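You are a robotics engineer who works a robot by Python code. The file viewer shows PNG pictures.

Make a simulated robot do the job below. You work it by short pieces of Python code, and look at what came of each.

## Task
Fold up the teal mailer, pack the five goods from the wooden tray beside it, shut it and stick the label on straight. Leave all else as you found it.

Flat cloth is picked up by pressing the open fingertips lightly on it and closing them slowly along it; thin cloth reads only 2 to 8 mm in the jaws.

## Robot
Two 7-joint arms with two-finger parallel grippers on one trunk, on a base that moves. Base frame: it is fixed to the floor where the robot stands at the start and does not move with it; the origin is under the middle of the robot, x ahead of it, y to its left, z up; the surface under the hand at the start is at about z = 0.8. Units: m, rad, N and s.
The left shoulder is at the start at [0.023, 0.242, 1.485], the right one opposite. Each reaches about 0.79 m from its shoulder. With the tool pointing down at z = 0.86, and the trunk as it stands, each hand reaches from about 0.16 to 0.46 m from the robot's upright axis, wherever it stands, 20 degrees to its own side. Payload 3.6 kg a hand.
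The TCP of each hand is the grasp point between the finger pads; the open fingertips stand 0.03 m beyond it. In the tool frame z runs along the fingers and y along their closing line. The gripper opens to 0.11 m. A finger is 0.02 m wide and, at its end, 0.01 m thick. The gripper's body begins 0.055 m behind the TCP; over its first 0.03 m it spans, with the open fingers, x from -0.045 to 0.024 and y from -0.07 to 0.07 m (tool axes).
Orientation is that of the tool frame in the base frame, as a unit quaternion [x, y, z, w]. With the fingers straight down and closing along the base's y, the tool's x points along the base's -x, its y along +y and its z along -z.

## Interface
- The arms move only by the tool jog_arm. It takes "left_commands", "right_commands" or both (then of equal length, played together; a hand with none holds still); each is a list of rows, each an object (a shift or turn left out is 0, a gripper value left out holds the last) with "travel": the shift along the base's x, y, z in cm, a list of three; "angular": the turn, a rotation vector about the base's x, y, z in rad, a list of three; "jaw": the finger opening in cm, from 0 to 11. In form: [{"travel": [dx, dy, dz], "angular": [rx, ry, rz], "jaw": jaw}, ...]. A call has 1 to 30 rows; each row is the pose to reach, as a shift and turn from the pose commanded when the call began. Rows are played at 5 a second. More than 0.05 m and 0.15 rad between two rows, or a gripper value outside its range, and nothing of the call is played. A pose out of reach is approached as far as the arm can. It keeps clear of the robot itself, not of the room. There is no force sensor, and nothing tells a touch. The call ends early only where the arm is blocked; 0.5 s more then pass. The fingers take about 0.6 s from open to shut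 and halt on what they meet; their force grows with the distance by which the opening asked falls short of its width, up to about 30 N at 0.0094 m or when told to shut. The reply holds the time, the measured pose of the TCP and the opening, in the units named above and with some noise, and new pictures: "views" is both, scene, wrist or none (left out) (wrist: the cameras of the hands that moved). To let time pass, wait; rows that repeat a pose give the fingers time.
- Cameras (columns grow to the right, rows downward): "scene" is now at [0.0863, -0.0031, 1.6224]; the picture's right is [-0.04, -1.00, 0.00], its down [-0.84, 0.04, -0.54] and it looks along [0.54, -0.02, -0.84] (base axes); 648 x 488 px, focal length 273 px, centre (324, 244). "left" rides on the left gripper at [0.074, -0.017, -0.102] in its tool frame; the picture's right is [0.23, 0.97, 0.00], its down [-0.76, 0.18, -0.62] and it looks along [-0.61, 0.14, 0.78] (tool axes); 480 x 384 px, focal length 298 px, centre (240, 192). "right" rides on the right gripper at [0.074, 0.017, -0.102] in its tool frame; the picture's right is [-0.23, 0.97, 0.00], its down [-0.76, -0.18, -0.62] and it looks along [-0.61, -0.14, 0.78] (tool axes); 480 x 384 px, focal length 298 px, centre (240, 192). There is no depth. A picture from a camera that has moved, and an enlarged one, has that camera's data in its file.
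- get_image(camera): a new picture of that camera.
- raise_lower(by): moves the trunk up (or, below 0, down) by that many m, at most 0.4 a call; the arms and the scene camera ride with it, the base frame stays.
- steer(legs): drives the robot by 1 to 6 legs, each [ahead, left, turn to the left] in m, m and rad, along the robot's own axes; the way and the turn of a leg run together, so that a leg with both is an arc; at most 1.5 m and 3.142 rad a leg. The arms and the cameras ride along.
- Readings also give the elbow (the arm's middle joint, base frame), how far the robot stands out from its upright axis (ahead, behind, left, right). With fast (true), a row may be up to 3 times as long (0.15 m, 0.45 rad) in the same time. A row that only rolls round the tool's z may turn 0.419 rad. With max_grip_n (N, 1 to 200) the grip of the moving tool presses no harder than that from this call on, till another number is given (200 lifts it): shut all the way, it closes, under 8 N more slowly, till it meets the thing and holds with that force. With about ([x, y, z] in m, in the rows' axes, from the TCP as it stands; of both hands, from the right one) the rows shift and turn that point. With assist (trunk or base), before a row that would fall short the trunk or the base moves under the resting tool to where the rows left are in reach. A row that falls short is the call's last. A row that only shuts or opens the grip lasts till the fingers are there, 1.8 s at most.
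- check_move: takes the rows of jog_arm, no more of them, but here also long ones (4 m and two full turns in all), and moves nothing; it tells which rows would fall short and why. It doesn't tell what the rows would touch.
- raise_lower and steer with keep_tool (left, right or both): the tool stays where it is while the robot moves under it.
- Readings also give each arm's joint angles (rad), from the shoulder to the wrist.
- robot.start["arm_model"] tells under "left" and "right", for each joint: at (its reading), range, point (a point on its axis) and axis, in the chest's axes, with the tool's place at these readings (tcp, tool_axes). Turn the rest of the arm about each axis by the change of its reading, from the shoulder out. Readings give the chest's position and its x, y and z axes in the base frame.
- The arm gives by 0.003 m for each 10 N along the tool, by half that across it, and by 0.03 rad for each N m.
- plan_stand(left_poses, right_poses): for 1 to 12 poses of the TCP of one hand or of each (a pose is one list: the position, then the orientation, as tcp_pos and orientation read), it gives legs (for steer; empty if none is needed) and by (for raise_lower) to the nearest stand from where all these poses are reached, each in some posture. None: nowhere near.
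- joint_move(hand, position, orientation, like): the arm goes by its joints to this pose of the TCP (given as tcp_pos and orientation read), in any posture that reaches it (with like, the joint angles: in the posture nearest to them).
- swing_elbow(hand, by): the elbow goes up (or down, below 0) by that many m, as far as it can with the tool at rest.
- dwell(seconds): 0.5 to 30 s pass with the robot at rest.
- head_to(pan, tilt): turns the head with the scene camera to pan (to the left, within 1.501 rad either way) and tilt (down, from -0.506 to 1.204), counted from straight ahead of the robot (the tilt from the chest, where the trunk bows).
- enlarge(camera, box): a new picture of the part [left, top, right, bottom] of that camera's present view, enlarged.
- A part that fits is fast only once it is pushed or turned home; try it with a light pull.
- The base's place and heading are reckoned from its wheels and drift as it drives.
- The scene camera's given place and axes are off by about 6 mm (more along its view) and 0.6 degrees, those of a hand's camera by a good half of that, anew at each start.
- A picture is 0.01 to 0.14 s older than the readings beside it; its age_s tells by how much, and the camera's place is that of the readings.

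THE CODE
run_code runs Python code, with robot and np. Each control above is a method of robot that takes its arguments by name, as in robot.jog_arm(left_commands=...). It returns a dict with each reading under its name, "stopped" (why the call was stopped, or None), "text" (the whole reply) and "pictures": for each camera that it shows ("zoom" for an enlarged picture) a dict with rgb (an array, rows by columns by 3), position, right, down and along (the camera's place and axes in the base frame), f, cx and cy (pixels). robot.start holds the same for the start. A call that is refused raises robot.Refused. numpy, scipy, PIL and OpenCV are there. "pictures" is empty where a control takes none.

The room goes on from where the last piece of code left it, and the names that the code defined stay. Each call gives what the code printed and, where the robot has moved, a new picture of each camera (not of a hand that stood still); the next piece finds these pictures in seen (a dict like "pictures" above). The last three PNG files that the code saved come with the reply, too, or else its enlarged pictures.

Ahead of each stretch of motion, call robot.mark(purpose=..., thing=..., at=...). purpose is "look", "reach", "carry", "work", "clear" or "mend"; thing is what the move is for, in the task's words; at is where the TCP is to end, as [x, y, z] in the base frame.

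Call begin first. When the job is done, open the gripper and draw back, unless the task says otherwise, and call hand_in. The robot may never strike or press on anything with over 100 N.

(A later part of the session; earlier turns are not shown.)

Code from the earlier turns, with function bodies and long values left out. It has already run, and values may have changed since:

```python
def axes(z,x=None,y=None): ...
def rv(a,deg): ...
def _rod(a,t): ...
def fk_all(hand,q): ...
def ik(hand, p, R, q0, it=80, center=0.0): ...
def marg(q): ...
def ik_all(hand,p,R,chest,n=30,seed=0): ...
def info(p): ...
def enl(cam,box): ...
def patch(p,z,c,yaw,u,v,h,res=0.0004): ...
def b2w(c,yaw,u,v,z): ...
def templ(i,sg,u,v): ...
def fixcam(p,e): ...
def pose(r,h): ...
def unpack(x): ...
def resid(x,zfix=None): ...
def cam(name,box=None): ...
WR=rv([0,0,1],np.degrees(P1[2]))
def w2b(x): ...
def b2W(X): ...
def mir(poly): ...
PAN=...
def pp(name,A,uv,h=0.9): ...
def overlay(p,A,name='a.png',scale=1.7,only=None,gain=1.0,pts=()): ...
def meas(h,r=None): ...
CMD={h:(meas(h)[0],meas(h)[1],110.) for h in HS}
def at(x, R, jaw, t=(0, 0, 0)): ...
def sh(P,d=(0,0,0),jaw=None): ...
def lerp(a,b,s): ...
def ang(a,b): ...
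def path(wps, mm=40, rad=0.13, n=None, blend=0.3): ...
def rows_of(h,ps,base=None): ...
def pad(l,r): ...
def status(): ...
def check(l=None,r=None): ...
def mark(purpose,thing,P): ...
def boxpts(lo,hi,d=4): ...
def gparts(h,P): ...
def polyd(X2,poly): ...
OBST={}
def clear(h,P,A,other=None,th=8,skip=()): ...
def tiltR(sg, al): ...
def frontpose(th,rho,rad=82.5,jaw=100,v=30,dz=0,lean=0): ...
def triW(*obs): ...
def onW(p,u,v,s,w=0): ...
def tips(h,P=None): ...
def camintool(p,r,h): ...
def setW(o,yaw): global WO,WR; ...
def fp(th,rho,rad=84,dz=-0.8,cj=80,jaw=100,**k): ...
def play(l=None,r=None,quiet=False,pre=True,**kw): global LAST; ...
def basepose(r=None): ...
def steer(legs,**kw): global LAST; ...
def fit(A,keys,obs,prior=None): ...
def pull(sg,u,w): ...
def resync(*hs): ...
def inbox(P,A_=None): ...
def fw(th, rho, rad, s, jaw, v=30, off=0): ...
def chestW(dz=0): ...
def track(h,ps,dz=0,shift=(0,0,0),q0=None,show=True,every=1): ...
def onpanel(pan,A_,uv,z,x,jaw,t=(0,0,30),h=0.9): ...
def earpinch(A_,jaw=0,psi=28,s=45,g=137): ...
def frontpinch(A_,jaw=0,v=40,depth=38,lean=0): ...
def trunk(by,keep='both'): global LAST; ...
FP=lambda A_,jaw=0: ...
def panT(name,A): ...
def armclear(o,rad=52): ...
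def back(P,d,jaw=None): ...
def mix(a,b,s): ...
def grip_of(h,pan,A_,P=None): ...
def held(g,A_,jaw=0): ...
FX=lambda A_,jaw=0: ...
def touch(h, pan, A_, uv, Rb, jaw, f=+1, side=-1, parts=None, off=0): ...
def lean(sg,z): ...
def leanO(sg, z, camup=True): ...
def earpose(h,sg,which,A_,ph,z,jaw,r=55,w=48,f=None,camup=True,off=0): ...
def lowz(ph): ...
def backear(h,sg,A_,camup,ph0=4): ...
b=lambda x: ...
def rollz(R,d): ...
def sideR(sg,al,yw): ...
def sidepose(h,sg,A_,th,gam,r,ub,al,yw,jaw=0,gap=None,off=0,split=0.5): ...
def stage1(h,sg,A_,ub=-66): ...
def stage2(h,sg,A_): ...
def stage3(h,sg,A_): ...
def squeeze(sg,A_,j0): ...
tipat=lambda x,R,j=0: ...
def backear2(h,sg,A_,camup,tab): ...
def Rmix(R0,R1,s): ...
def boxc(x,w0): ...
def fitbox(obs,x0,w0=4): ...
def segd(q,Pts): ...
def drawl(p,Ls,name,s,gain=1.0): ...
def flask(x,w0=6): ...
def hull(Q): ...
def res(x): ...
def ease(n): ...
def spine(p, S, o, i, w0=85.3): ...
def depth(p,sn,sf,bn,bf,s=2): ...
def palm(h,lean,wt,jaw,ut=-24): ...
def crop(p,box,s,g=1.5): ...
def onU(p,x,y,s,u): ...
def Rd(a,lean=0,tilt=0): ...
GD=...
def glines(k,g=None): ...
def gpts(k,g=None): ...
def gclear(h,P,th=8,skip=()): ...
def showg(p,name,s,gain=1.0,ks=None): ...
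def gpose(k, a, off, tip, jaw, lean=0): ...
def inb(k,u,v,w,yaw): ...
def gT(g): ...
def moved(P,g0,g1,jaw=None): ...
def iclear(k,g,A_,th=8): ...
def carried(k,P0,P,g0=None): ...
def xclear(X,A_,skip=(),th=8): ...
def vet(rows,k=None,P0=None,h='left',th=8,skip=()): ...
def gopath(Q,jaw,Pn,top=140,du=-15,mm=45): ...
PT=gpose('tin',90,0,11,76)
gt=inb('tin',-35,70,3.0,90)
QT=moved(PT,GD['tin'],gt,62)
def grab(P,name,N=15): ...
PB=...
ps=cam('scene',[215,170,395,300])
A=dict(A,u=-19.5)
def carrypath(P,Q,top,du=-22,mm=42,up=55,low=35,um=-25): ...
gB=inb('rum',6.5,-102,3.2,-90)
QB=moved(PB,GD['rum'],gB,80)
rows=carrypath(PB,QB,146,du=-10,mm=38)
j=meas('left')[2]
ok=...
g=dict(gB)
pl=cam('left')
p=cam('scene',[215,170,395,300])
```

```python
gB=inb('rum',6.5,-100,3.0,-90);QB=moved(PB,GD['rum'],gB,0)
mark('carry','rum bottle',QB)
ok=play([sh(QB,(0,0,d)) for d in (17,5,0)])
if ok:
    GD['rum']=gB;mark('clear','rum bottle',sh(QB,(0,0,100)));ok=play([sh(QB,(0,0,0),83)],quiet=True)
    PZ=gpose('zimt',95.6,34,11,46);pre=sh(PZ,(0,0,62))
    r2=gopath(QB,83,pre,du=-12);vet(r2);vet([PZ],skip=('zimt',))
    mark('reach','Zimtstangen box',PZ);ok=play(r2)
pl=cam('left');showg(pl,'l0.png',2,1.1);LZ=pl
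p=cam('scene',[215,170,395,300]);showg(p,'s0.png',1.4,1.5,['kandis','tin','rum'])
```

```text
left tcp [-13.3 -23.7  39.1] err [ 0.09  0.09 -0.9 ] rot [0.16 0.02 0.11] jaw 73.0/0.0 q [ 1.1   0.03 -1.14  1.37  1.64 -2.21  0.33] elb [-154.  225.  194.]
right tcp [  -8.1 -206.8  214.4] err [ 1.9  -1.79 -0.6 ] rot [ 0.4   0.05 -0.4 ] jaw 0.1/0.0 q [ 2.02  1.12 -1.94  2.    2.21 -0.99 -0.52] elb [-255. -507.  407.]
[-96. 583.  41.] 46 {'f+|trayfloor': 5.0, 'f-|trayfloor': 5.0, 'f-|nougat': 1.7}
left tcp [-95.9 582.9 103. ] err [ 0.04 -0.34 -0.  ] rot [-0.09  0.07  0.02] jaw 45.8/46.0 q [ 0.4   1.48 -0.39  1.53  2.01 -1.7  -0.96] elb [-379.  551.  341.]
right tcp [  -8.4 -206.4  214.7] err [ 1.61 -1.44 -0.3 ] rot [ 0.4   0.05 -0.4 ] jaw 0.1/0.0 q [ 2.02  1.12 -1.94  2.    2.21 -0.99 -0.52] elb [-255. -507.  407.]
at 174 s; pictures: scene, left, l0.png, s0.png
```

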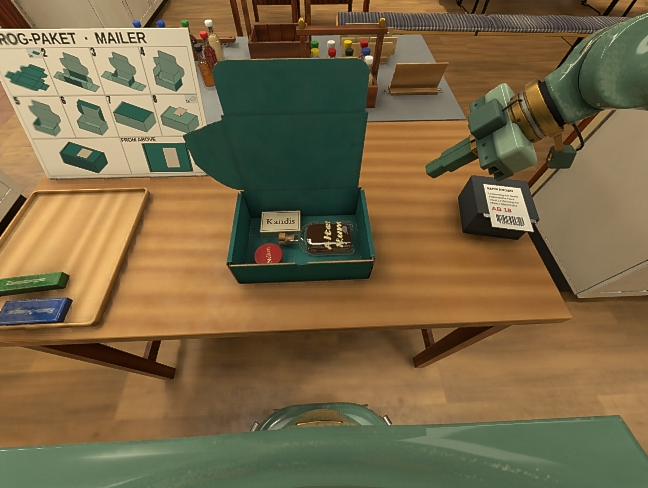

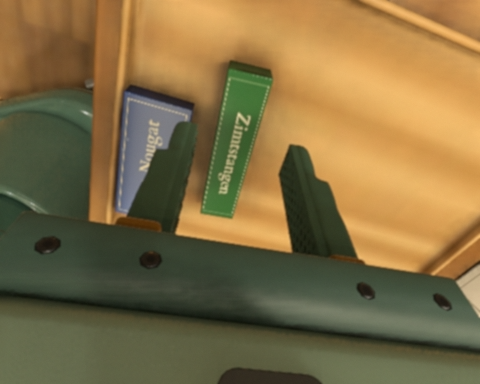

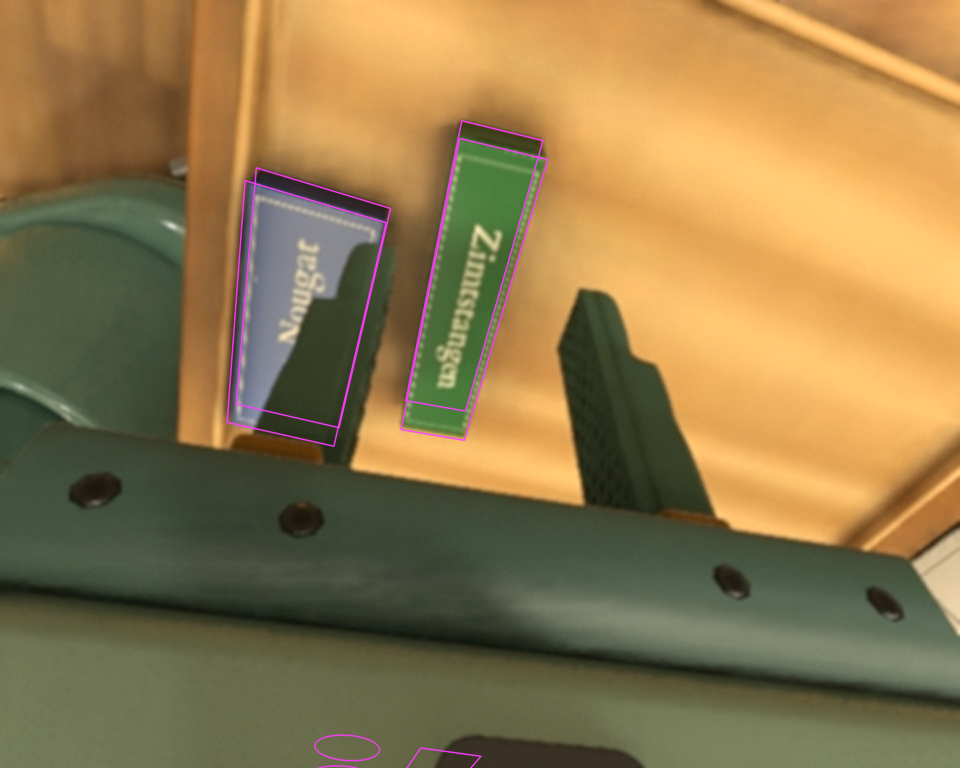

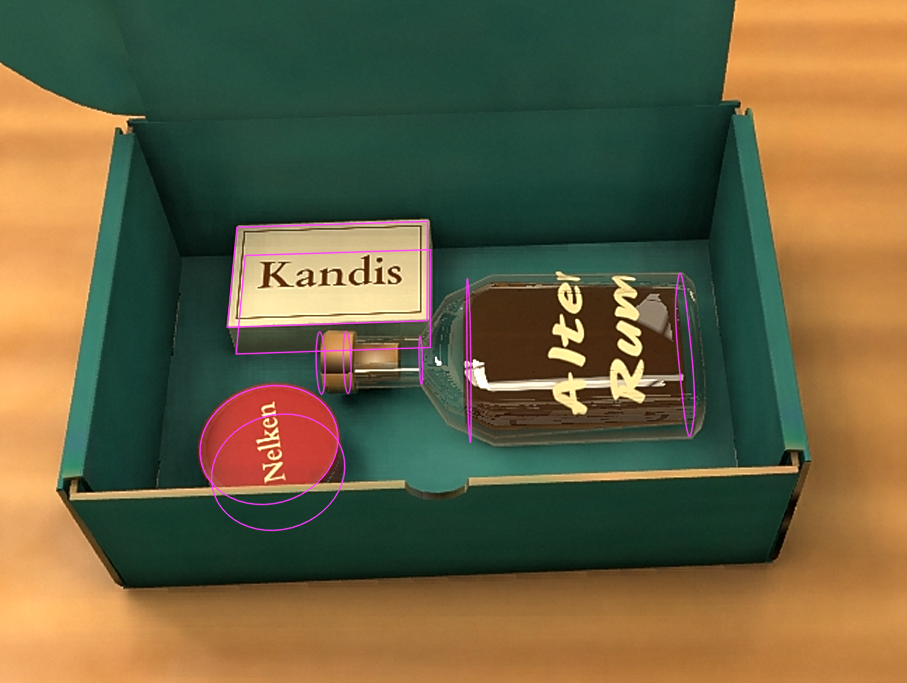

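```python
LN=cam('left',[70,50,230,240]);drawl(LN,[],'a.png',2,1.1);print(b2W(LN['position']).round(1))
SN=cam('scene',[0,275,110,345]);drawl(SN,[],'b.png',1.6,1.2);print(b2W(SN['position']).round(1))
pr=cam('right',[330,160,400,210]);drawl(pr,[],'c.png',2,1.2);print(b2W(pr['position']).round(1))
```

```text
[-121.7  659.2  204.6]
[-329.8   -2.5  501.2]
[ -48.4 -326.8  252.3]
at 174 s; pictures: a.png, b.png, c.png
```

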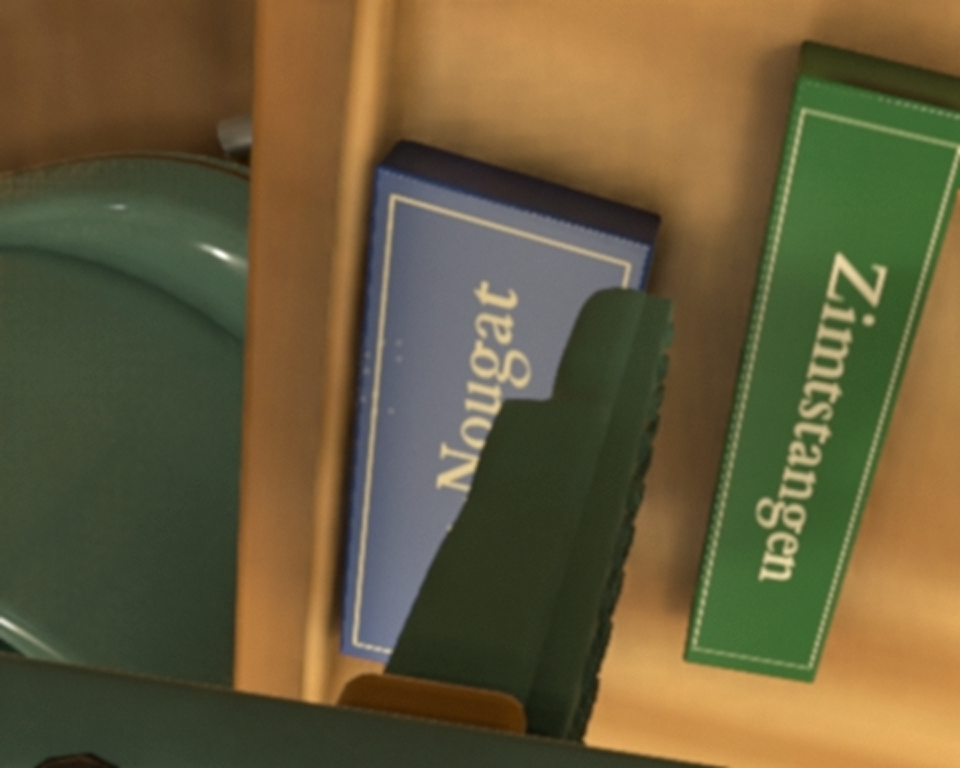

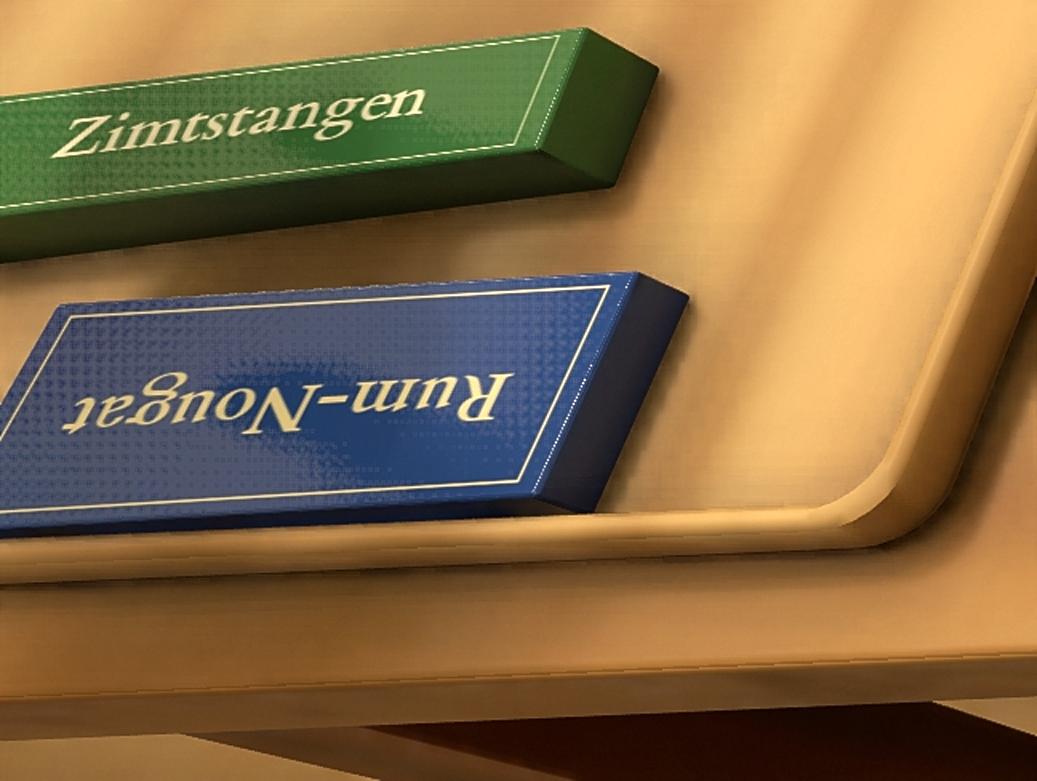

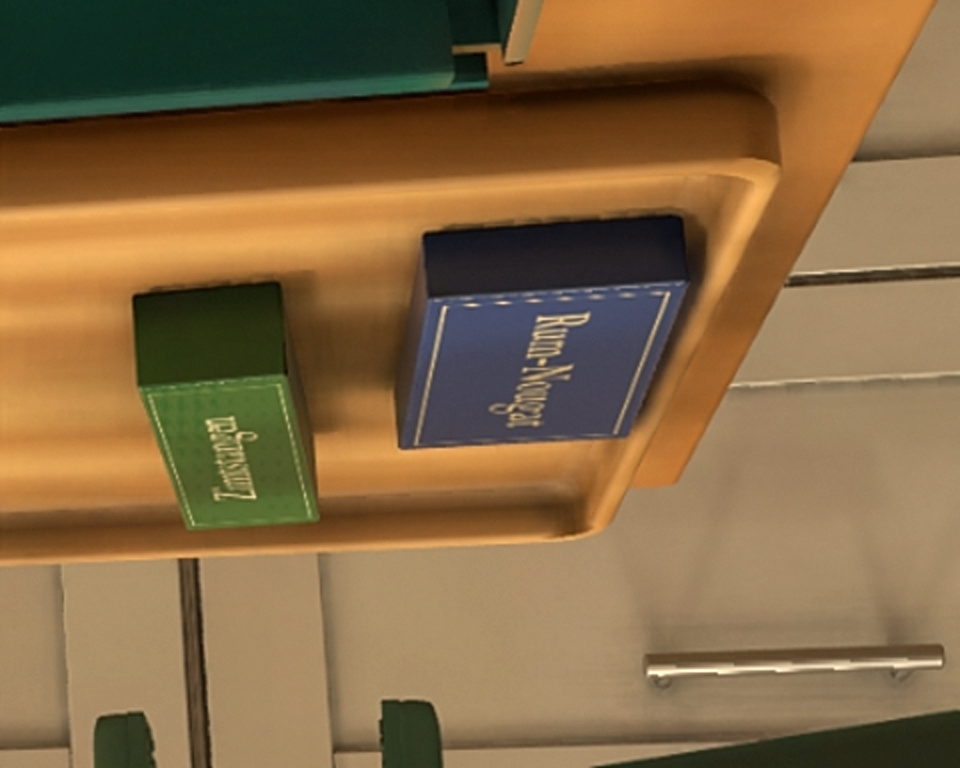

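```python
GD['rum']['c'][1]-=3;GD['rum']['s'][0]=154.5;GD['rum']['s'][1]=73
PZ=gpose('zimt',95.6,35,11,39);vet([PZ],skip=('zimt',))
for u,v in ((-49,-20),(-50,-19),(-48,-20)):
    gZ=inb('zimt',u,v,3.0,90);QZ=moved(PZ,GD['zimt'],gZ,33);print(u,v,xclear(gpts('zimt',gZ),A,('zimt',)));vet([QZ,sh(QZ,(0,0,30))],skip=('zimt',))
print(triW((LN,378,168,2),(SN,-75,522,1.6)),triW((LN,342,653,2),(SN,535,497,1.6)),triW((LN,686,660,2),(SN,539,150,1.6)),triW((LN,815,681,2),(SN,585,27,1.6)))
print(triW((LN,342,653,2),(pr,686,283,2)),triW((LN,378,168,2),(pr,626,436,2)),triW((LN,650,247,2),(pr,400,448,2)))
```

```text
[-96. 584.  41.] 39 {'f+|trayfloor': 5.0, 'f-|trayfloor': 5.0, 'f-|nougat': 2.1}
-49 -20 {'base': 0.8, 'tin': 3.1, 'rum': 5.8}
[-68.  40.  38.] 33 {'f+|base': 6.2, 'f-|base': 6.2, 'f-|F': 0.6, 'f+|rum': 6.3}
[-68.  40.  68.] 33 {'f-|F': 1.7}
-50 -19 {'base': 0.8, 'tin': 2.0, 'rum': 6.8}
[-69.  41.  38.] 33 {'f+|base': 6.2, 'f-|base': 6.2, 'f-|F': -0.4, 'f+|rum': 7.6}
[-69.  41.  68.] 33 {'f-|F': 0.7}
-48 -20 {'base': 0.8, 'tin': 3.1, 'rum': 4.8}
[-67.  40.  38.] 33 {'f+|base': 6.2, 'f-|base': 6.2, 'f-|F': 1.6, 'f+|rum': 5.7}
[-67.  40.  68.] 33 {'f-|F': 2.7}
(array([-168.8,  570.6,   18.2]), array([1.6, 1.6])) (array([-167.8,  461.2,   16.5]), array([1., 1.])) (array([-98.8, 487.9,  22. ]), array([1.2, 1.2])) (array([-71.6, 491. ,  22.2]), array([1.3, 1.3]))
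(array([-168. ,  463.9,   18.6]), array([0.2, 0.2])) (array([-170. ,  571.5,   19.2]), array([0.1, 0.1])) (array([-126.5,  572.5,   19.1]), array([0.5, 0.5]))
at 174 s; pictures: none, as the robot has not moved
```

```python
gZ=inb('zimt',-47,-22,3.0,90);QZ=moved(PZ,GD['zimt'],gZ,32)
rows=carrypath(PZ,QZ,140,du=2,low=40);vet(rows,'zimt',PZ);vet([QZ],skip=('zimt',))
ok=grab(PZ,'Zimtstangen box',20);j=meas('left')[2];print(j)
LN2=cam('left');drawl(LN2,glines('nougat')+glines('zimt'),'l1.png',2,1.2)
if ok and 23<j<31:
    mark('carry','Zimtstangen box',QZ);ok=play(rows[:-3])
g=dict(gZ);g['c']=list(np.array(g['c'])+[0,0,40])
pl=cam('left');drawl(pl,glines('zimt',g)+glines('rum')+glines('tin')+[pp('F',A,PAN['F'][3])],'l0.png',2,1.6)
p=cam('scene',[215,170,395,300]);drawl(p,glines('zimt',g),'s0.png',1.4,1.5)
```

```text
[-66.  38.  56.] 0 {'item|tin': 4.9, 'item|rum': 3.8}
[-66.  38.  43.] 0 {'item|base': 5.6, 'item|tin': 4.9, 'item|rum': 3.8}
[-66.  38.  38.] 0 {'f+|base': 6.2, 'f-|base': 6.2, 'item|base': 0.8, 'item|tin': 4.9, 'item|rum': 3.8}
[-66.  38.  38.] 32 {'f+|base': 6.2, 'f-|base': 6.2, 'f-|F': 3.1, 'f+|rum': 3.9}
left tcp [-96.7 582.3  40.2] err [-0.66 -1.92 -0.8 ] rot [0.   0.   0.11] jaw 27.1/0.0 q [ 0.32  1.36 -0.37  1.46  1.86 -1.61 -1.02] elb [-376.  546.  298.]
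right tcp [  -8.4 -206.5  214.6] err [ 1.63 -1.54 -0.4 ] rot [ 0.4   0.05 -0.4 ] jaw 0.1/0.0 q [ 2.02  1.12 -1.94  2.    2.21 -0.98 -0.53] elb [-255. -507.  407.]
27.099999999999998
left tcp [-67.1  37.   78.8] err [-0.67 -0.69  0.8 ] rot [0.14 0.18 0.11] jaw 27.1/0.0 q [ 1.1   0.27 -1.16  1.81  1.91 -2.4   0.65] elb [-161.  300.  197.]
right tcp [  -8.4 -206.8  214.7] err [ 1.58 -1.76 -0.3 ] rot [ 0.4   0.05 -0.4 ] jaw 0.1/0.0 q [ 2.02  1.12 -1.94  2.    2.21 -0.98 -0.52] elb [-255. -507.  407.]
at 180 s; pictures: scene, left, l1.png, l0.png, s0.png
```

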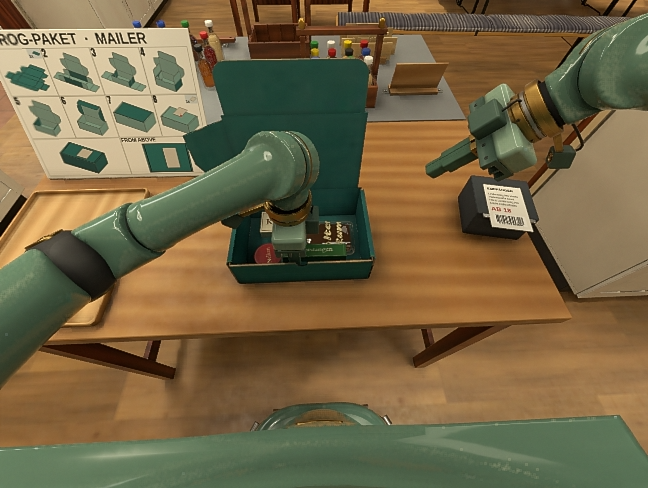

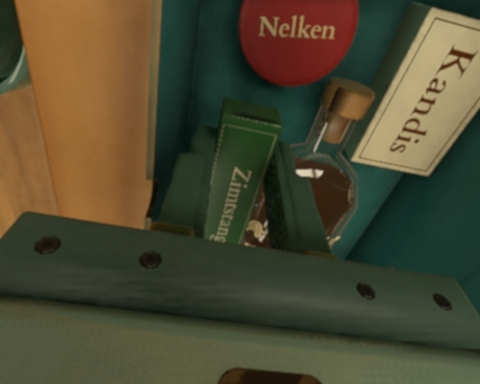

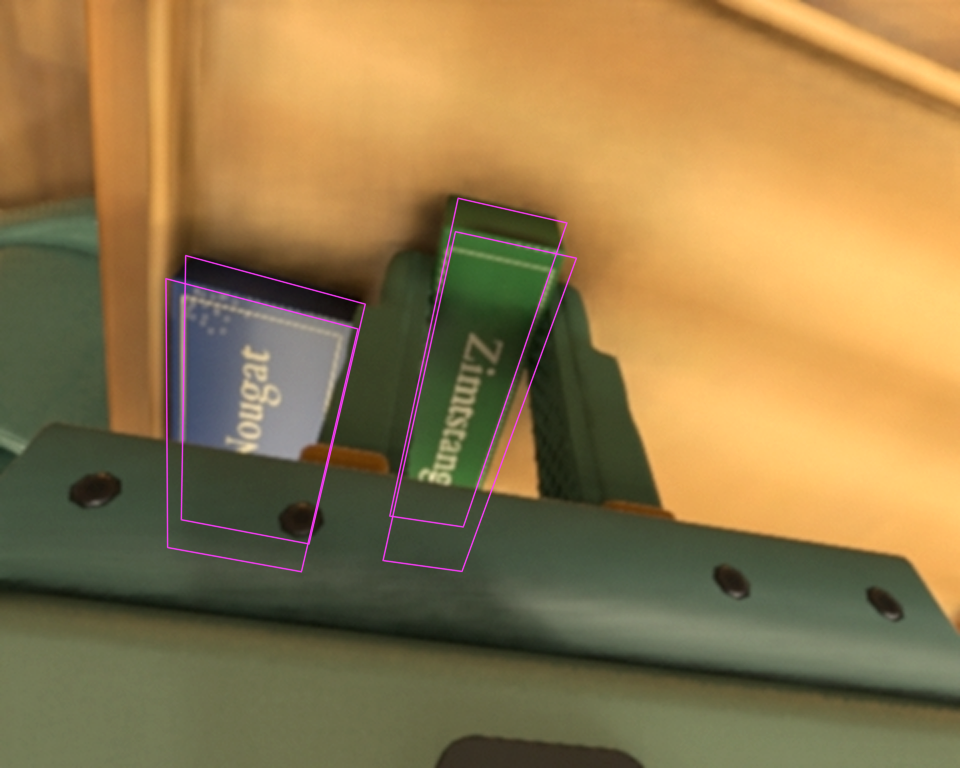

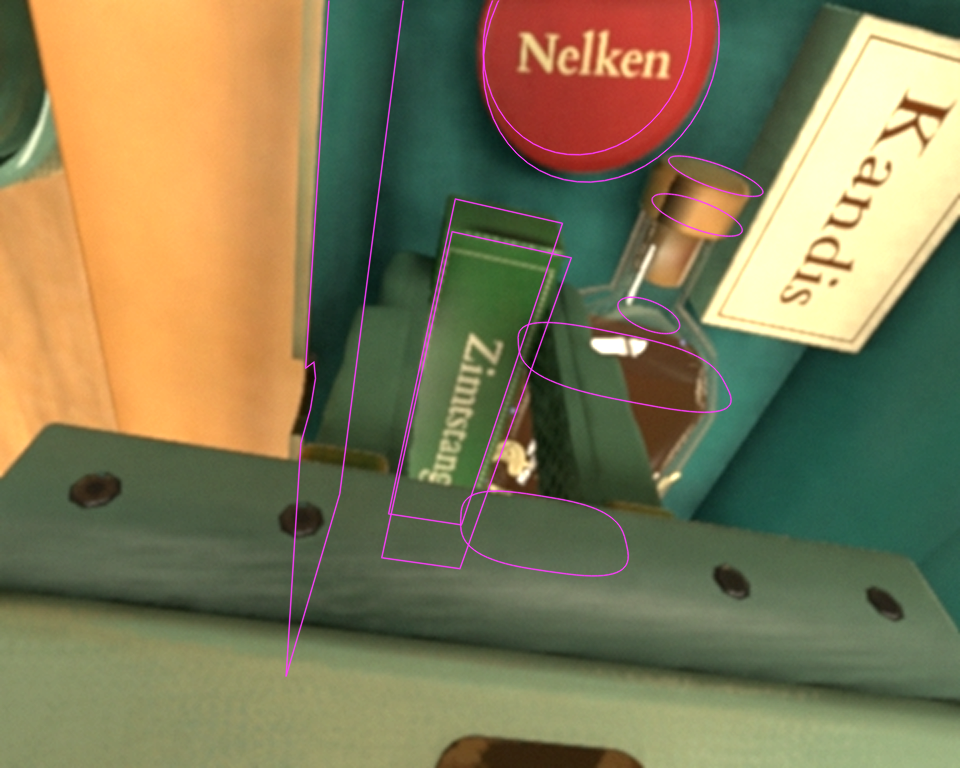

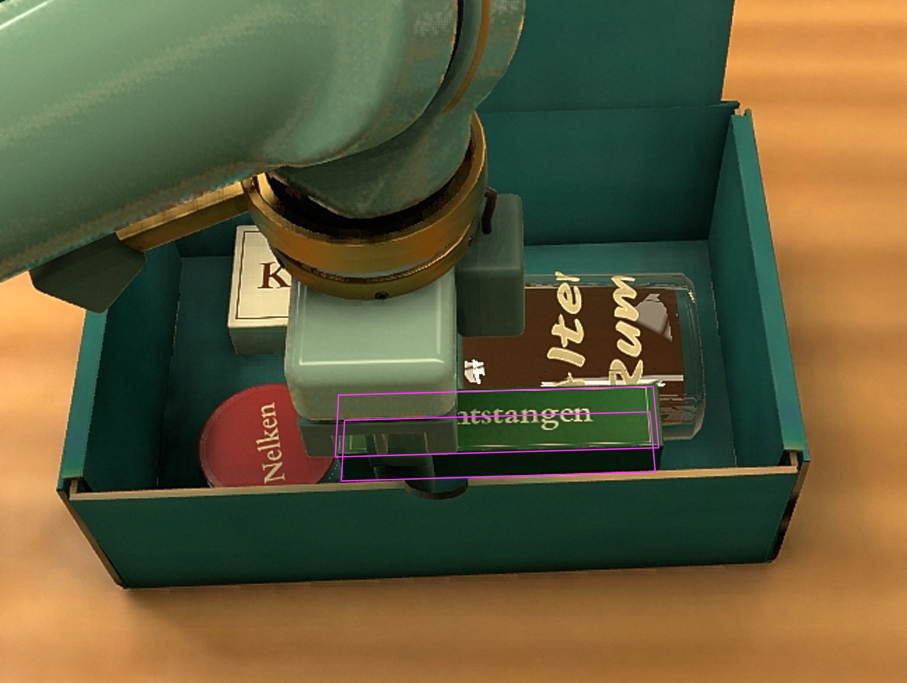

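```python
mark('carry','Zimtstangen box',QZ);ok=play([sh(P,(0.7,0,0)) for P in rows[-3:]])
QZ=sh(QZ,(0.7,0,0))
if ok:
    GD['zimt']=gZ;mark('clear','Zimtstangen box',sh(QZ,(0,0,100)));ok=play([sh(QZ,(0,0,0),32)],quiet=True)
    PN=gpose('nougat',90.8,0,16,64);PN=sh(PN,(32-22.7-2.5,0,0));pre=sh(PN,(0,0,22))
    a=(QZ[0]+[0,0,50],QZ[1],32.);c=(QZ[0]+[0,10,100],QZ[1],32.);m=(np.array([-100,300,140.]),PN[1],50.)
    r2=path([sh(QZ,(0,0,0),32),a,c,m,sh(PN,(0,-10,60)),pre],mm=42,blend=0.4);vet(r2)
    mark('reach','Rum-Nougat box',PN);ok=play(r2)
LN3=cam('left');drawl(LN3,glines('nougat'),'l0.png',2,1.1)
p=cam('scene',[215,170,395,300]);showg(p,'s0.png',1.4,1.5,['kandis','tin','rum','zimt'])
pr=cam('right',[335,150,395,215]);drawl(pr,[],'c.png',2,1.2)
```

```text
left tcp [-64.7  36.6  37.4] err [ 0.97 -1.09 -0.6 ] rot [-0.16 -0.02 -0.06] jaw 27.1/0.0 q [ 0.98  0.26 -1.13  1.75  1.74 -2.33  0.51] elb [-179.  295.  170.]
right tcp [  -8.4 -206.8  214.7] err [ 1.58 -1.76 -0.3 ] rot [ 0.4   0.05 -0.4 ] jaw 0.1/0.0 q [ 2.02  1.12 -1.94  2.    2.21 -0.98 -0.52] elb [-255. -507.  407.]
[-66.  38.  79.] 32 {'f-|F': 5.2}
left tcp [-141.9  516.6   68.3] err [-0.45 -0.83  0.3 ] rot [0.23 0.11 0.11] jaw 64.2/64.0 q [ 0.29  1.7  -0.61  1.88  1.9  -1.27 -0.93] elb [-394.  552.  394.]
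right tcp [  -8.6 -206.9  214.7] err [ 1.41 -1.9  -0.3 ] rot [ 0.4   0.05 -0.4 ] jaw 0.1/0.0 q [ 2.02  1.12 -1.94  2.    2.21 -0.99 -0.52] elb [-255. -507.  407.]
at 186 s; pictures: scene, left, l0.png, s0.png, c.png
```

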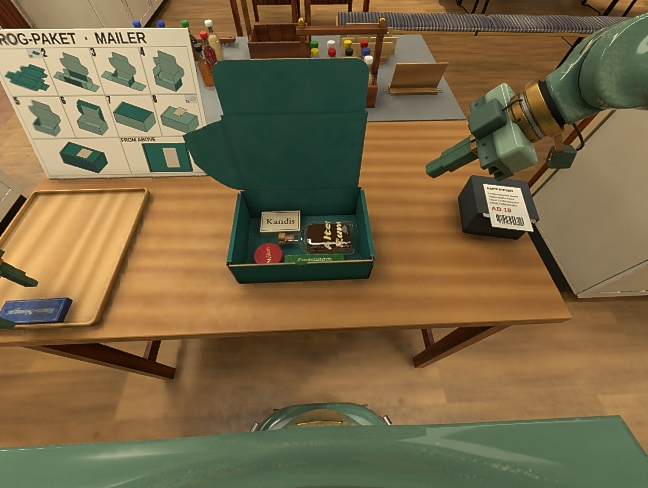

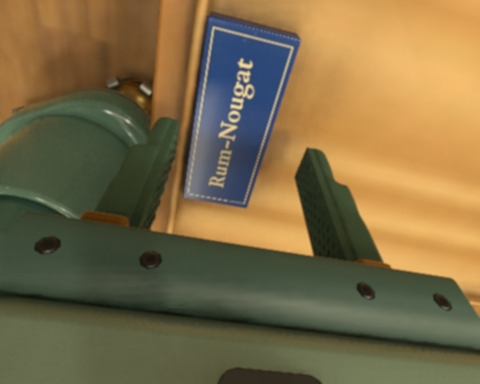

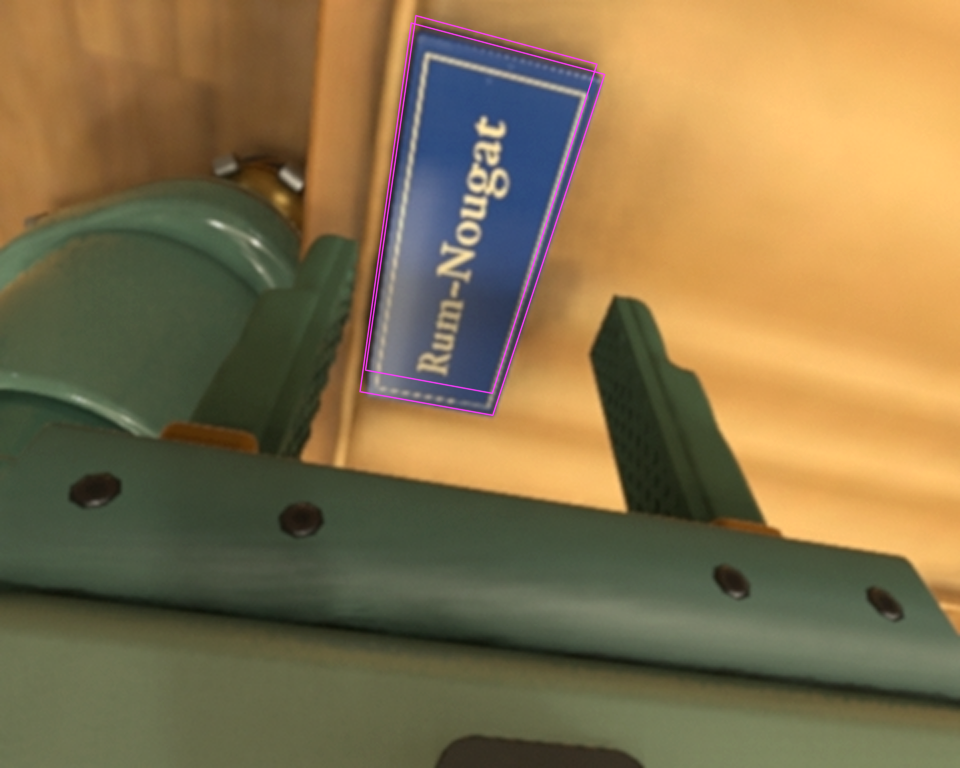

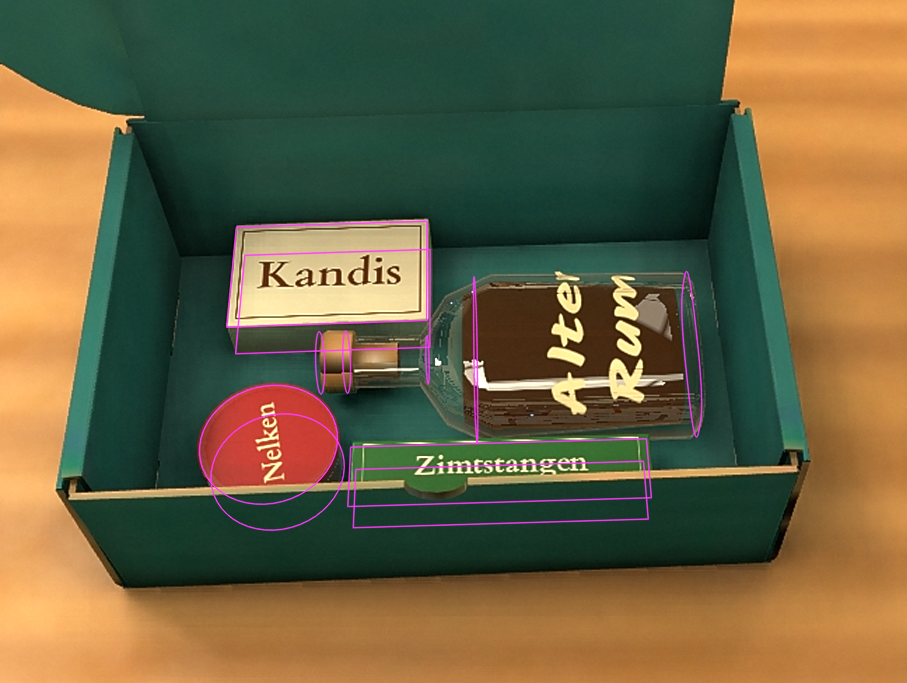

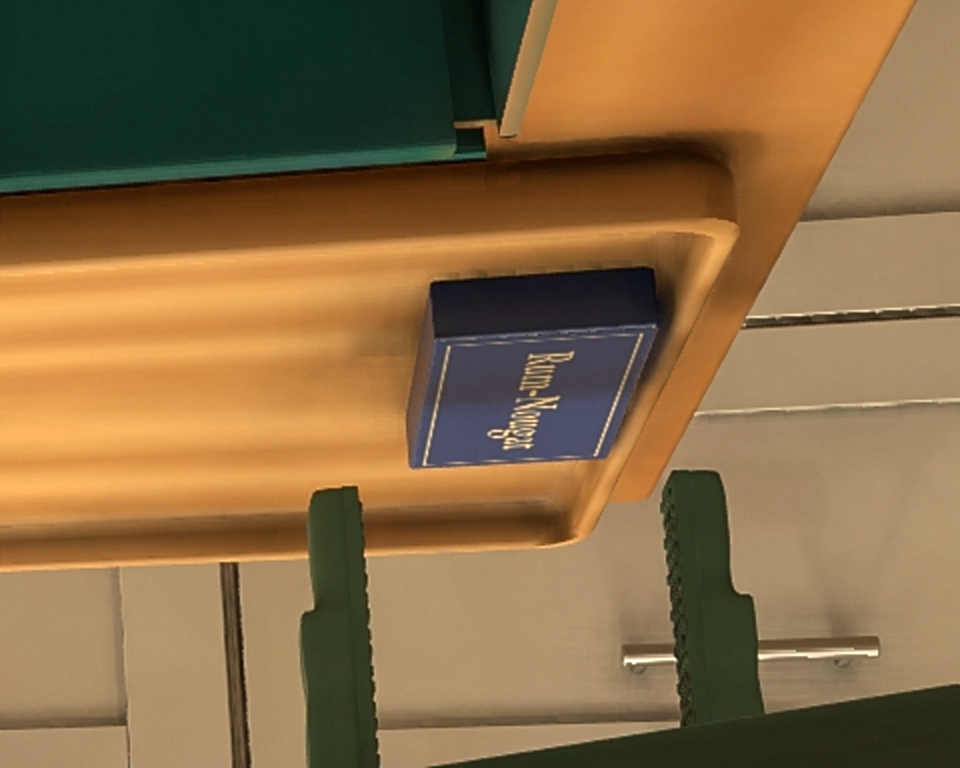

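```python
def onV(p,x,y,s,v):
    o=b2W(p['position']);d=WR.T@(p['right']*(x/s-p['cx'])/p['f']+p['down']*(y/s-p['cy'])/p['f']+p['along']);return (o+d*(v-o[1])/d[1]).round(1)
print('tip',onV(pr,680,471,2,506.6),onV(pr,355,487,2,506.6))
print('nougat top',onV(pr,657,323,2,463),onV(pr,606,457,2,571),'bottom',onV(pr,652,268,2,463))
for v0 in (390,394,398): print('rim',v0,onV(pr,560,165,2,v0),onV(pr,560,235,2,v0+4))
print([onW(LN3,x,y,2,16) for x,y in ((395,10),(378,150),(335,450),(348,450))],[onW(LN3,x,y,2,18) for x,y in ((415,33),(362,390))])
print(onW(SN,935,517,1.6,0),onW(SN,1000,370,1.6,0),onW(SN,600,565,1.6,0))
for w in (14,16,18): print(w,onW(SN,700,511,1.6,w),onW(SN,960,280,1.6,w),onW(pr,725,265,2,w),onW(pr,620,465,2,w))
z=cam('right',[355,165,392,200]);drawl(z,[],'c.png',2,1.2)
```

```text
tip [-176.   506.6   40. ] [-108.1  506.6   40.1]
nougat top [-167.7  463.    18.2] [-169.9  571.    19.2] bottom [-167.7  463.     5.9]
rim 390 [-142.   390.     6.2] [-141.3  394.    19.4]
rim 394 [-142.5  394.     4.8] [-141.8  398.    18.1]
rim 398 [-143.   398.     3.4] [-142.4  402.    16.8]
[array([-175.8,  572.6,   16. ]), array([-175.3,  541.5,   16. ]), array([-176. ,  431.6,   16. ]), array([-171.4,  432.7,   16. ])] [array([-170.6,  569.6,   18. ]), array([-169.7,  463.9,   18. ])]
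[-168.4  398.     0. ] [-139.2  396.6    0. ] [-175.1  458.2    0. ]
14 [-169.9  431.3   14. ] [-125.5  400.3   14. ] [-177.8  438.2   14. ] [-176.8  599.8   14. ]
16 [-170.6  429.5   16. ] [-126.3  398.7   16. ] [-176.7  431.7   16. ] [-175.7  592.    16. ]
18 [-171.2  427.7   18. ] [-127.2  397.    18. ] [-175.6  425.3   18. ] [-174.6  584.2   18. ]
at 186 s; pictures: c.png
```

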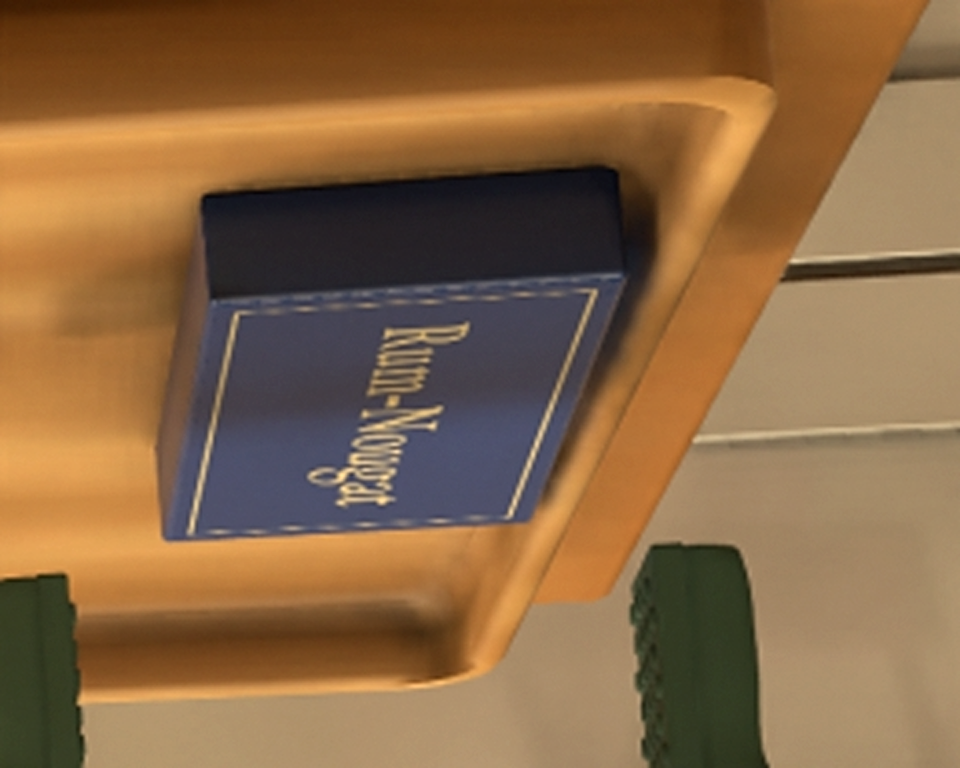

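```python
OBST['rimN']=(np.array([-174.,529,7]),np.eye(3),np.array([2.5,136,7]))
GD['nougat']['c']=[-147.6,517,5]
P1=(np.array([-140.5,517.4,44.6]),PN[1],64.)
ok=play([sh(P1,(0,0,9)),sh(P1,(0,0,2)),P1])
z=cam('right',[355,160,392,195]);drawl(z,[],'c.png',2,1.2)
```

```text
left tcp [-141.5  516.6   47.3] err [-1.03 -0.84  2.7 ] rot [ 0.21  0.27 -0.05] jaw 64.0/64.0 q [ 0.27  1.63 -0.61  1.84  1.85 -1.28 -0.93] elb [-389.  555.  374.]
right tcp [  -8.7 -205.7  214.8] err [ 1.34 -0.68 -0.2 ] rot [ 0.4   0.05 -0.4 ] jaw 0.1/0.0 q [ 2.02  1.12 -1.94  2.    2.21 -0.99 -0.52] elb [-255. -507.  407.]
at 186 s; pictures: scene, left, c.png
```

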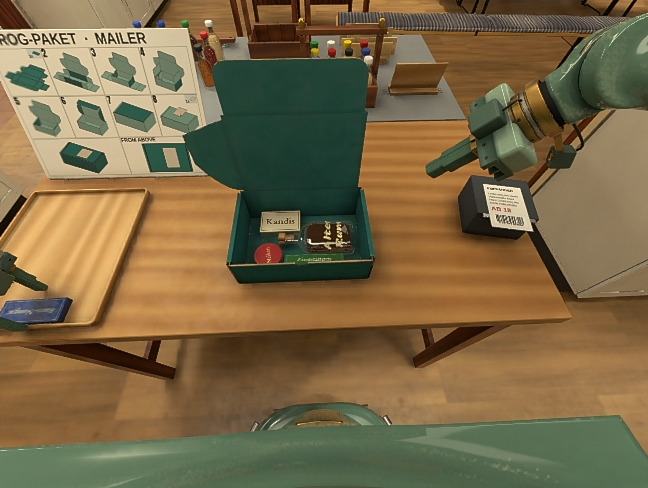

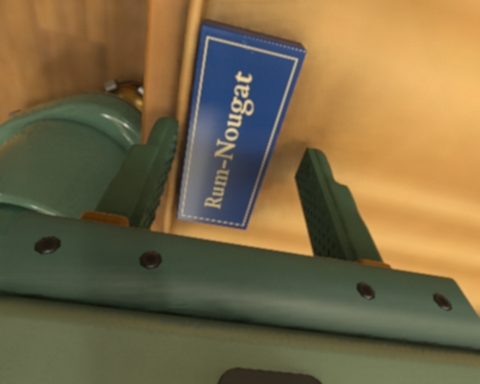

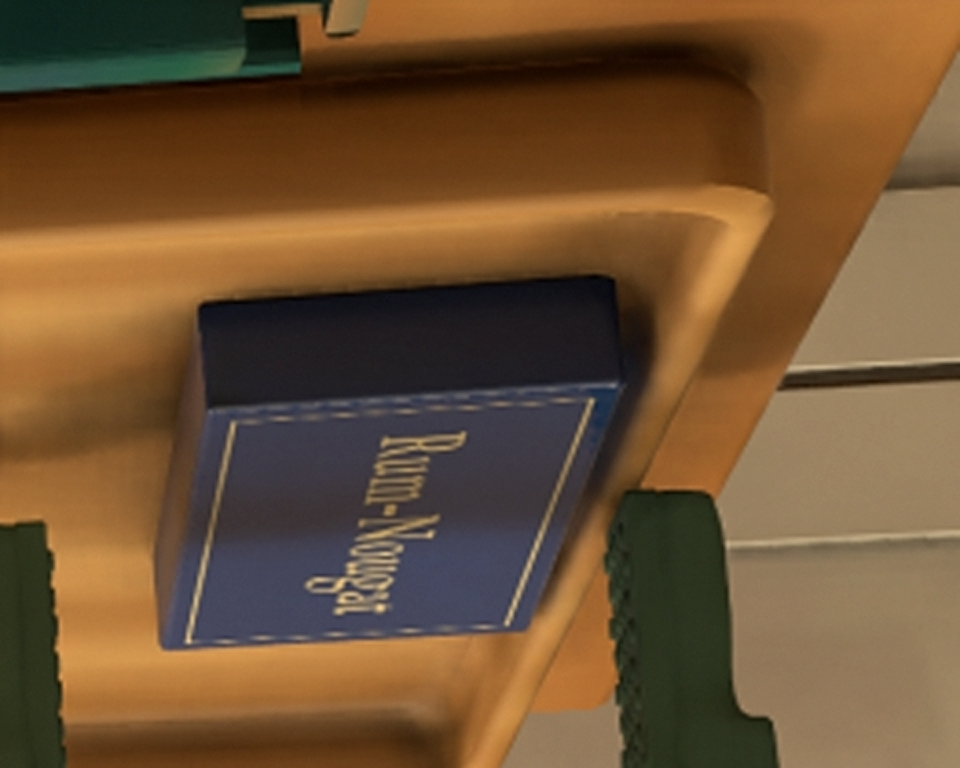

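```python
LN4=cam('left',[110,5,380,240]);drawl(LN4,[],'a.png',2.4,1.2);print(LN4['rgb'].shape,b2W(LN4['position']).round(1))
SN2=cam('scene',[0,285,80,335]);drawl(SN2,[],'b.png',1.6,1.2)
```

```text
(384, 480, 3) [-160.2  594.9  149.6]
at 186 s; pictures: a.png, b.png
```

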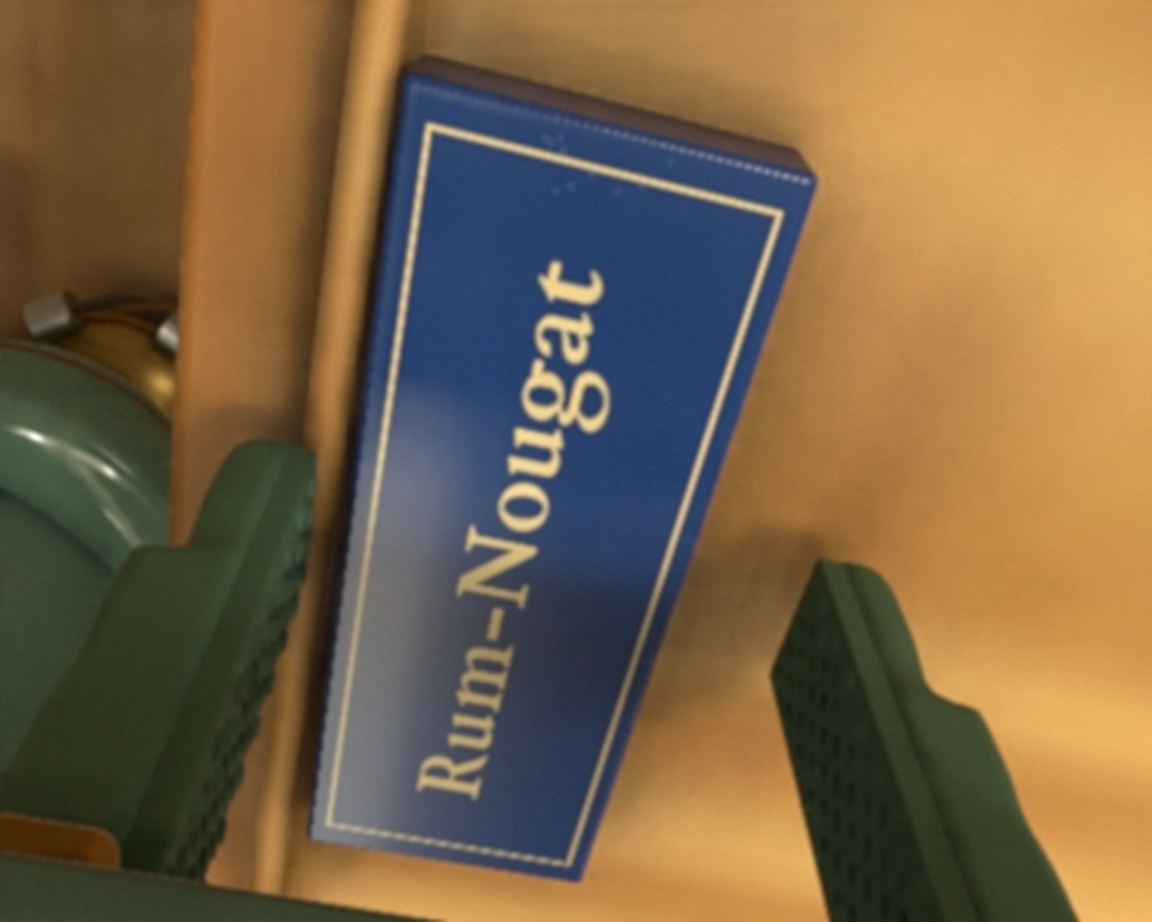

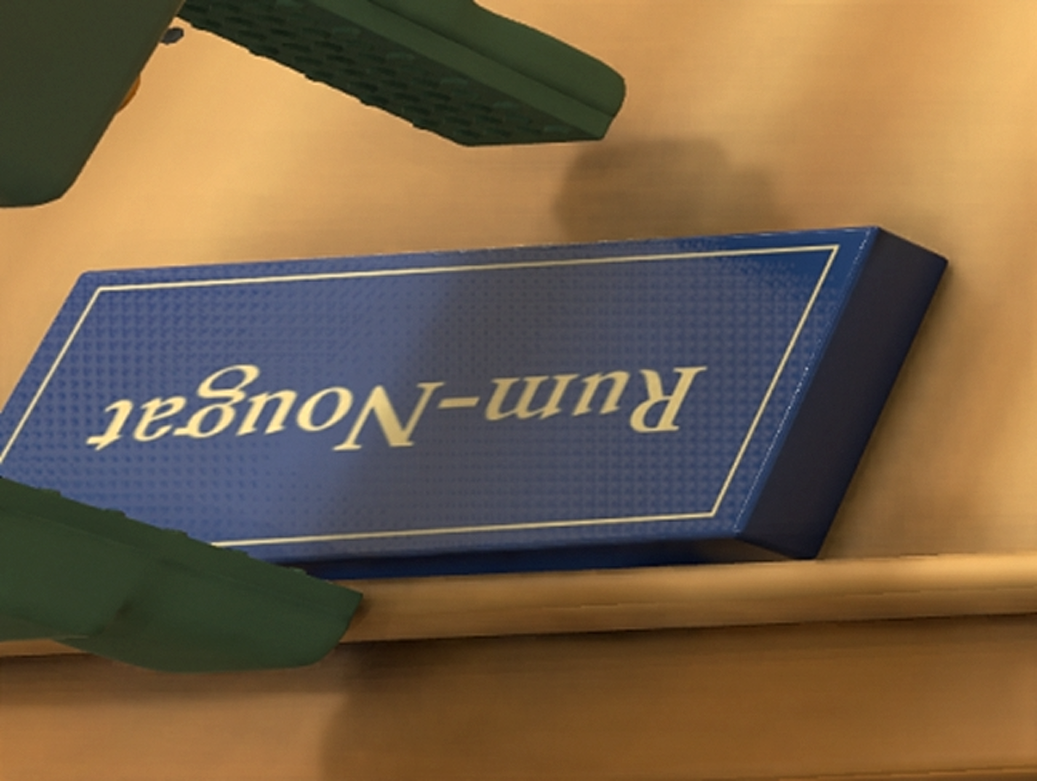

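```python
for w in (16.5,17.3,18):
    C=np.array([onW(LN4,x,y,2.4,w) for x,y in ((405,72),(818,176),(581,882),(309,838))]);print(w,C[:,:2].tolist(),np.linalg.norm(np.roll(C,-1,0)-C,axis=1).round(1))
    C=np.array([onW(SN2,x,y,1.6,w) for x,y in ((81,271),(878,226),(737,538))]);print('   ',C[:,:2].tolist(),np.linalg.norm(C[1:]-C[:-1],axis=1).round(1))
print('finger',onW(SN2,466,145,1.6,17.3),onW(SN2,604,138,1.6,17.3),onW(LN4,822,561,2.4,17.3),onW(LN4,772,668,2.4,17.3),onW(LN4,314,450,2.4,17.3))
print(meas('left')[0],tips('left'))
```

```text
16.5 [[-171.0, 571.1], [-127.2, 572.0], [-124.9, 464.1], [-168.6, 463.0]] [ 43.8 107.9  43.7 108.1]
    [[-124.2, 571.5], [-122.1, 461.9], [-167.1, 460.6]] [109.6  45. ]
17.3 [[-170.9, 571.2], [-127.4, 572.1], [-125.1, 464.8], [-168.5, 463.8]] [ 43.5 107.3  43.4 107.4]
    [[-124.5, 570.6], [-122.4, 461.1], [-167.3, 459.9]] [109.5  44.9]
18 [[-170.9, 571.4], [-127.6, 572.3], [-125.3, 465.5], [-168.5, 464.5]] [ 43.3 106.8  43.2 106.9]
    [[-124.8, 569.7], [-122.7, 460.4], [-167.6, 459.2]] [109.3  44.9]
finger [-107.3  526.1   17.3] [-107.   506.7   17.3] [-109.7  529.2   17.3] [-110.1  511.7   17.3] [-175.1  528.6   17.3]
[-141.5339  516.5641   47.3   ] [array([-109.8091,  527.0941,   17.1892]), array([-109.5473,  507.096 ,   17.1137]), array([-173.803 ,  526.2551,   17.4874]), array([-173.5411,  506.257 ,   17.4119])]
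at 186 s; pictures: none, as the robot has not moved
```

```python
OBST['rimN']=(np.array([-174.,529,8.7]),np.eye(3),np.array([2.5,136,8.7]));OBST['trayfloor']=(np.array([-8.,529,2.6]),np.eye(3),np.array([168,136,2.6]))
R_=CMD['left'][1];mk=lambda u,v,w,a=90.8:(np.array([u,v,w+30.]),Rd(a),64.)
r1=path([CMD['left'],mk(-138,519,27),mk(-117,584,27),mk(-114,587,9)],mm=24,blend=0.35)
r2=[mk(-114+29*s,582-41*s,9,90.8-8*s) for s in (0,0.2,0.45,0.7,0.9,1)]
vet(r1,th=5)
mark('work','Rum-Nougat box: push it off the tray rim',r2[-1])
ok=play(r1+r2)
pl=cam('left');drawl(pl,glines('nougat'),'l0.png',2,1.1)
SN3=cam('scene',[0,270,110,345]);drawl(SN3,glines('nougat'),'b.png',1.6,1.2)
```

```text
[-114.  587.   39.] 64 {'f+|trayfloor': 3.8, 'f-|trayfloor': 3.8}
left tcp [-85.3 540.7  39.4] err [-0.26 -0.3   0.4 ] rot [-0.08  0.08  0.25] jaw 64.4/64.0 q [ 0.46  1.35 -0.53  1.57  1.84 -1.61 -1.1 ] elb [-367.  544.  299.]
right tcp [  -8.7 -206.   214.6] err [ 1.31 -1.   -0.4 ] rot [ 0.4   0.05 -0.4 ] jaw 0.1/0.0 q [ 2.02  1.12 -1.94  2.    2.21 -0.99 -0.52] elb [-258. -510.  408.]
at 189 s; pictures: scene, left, l0.png, b.png
```

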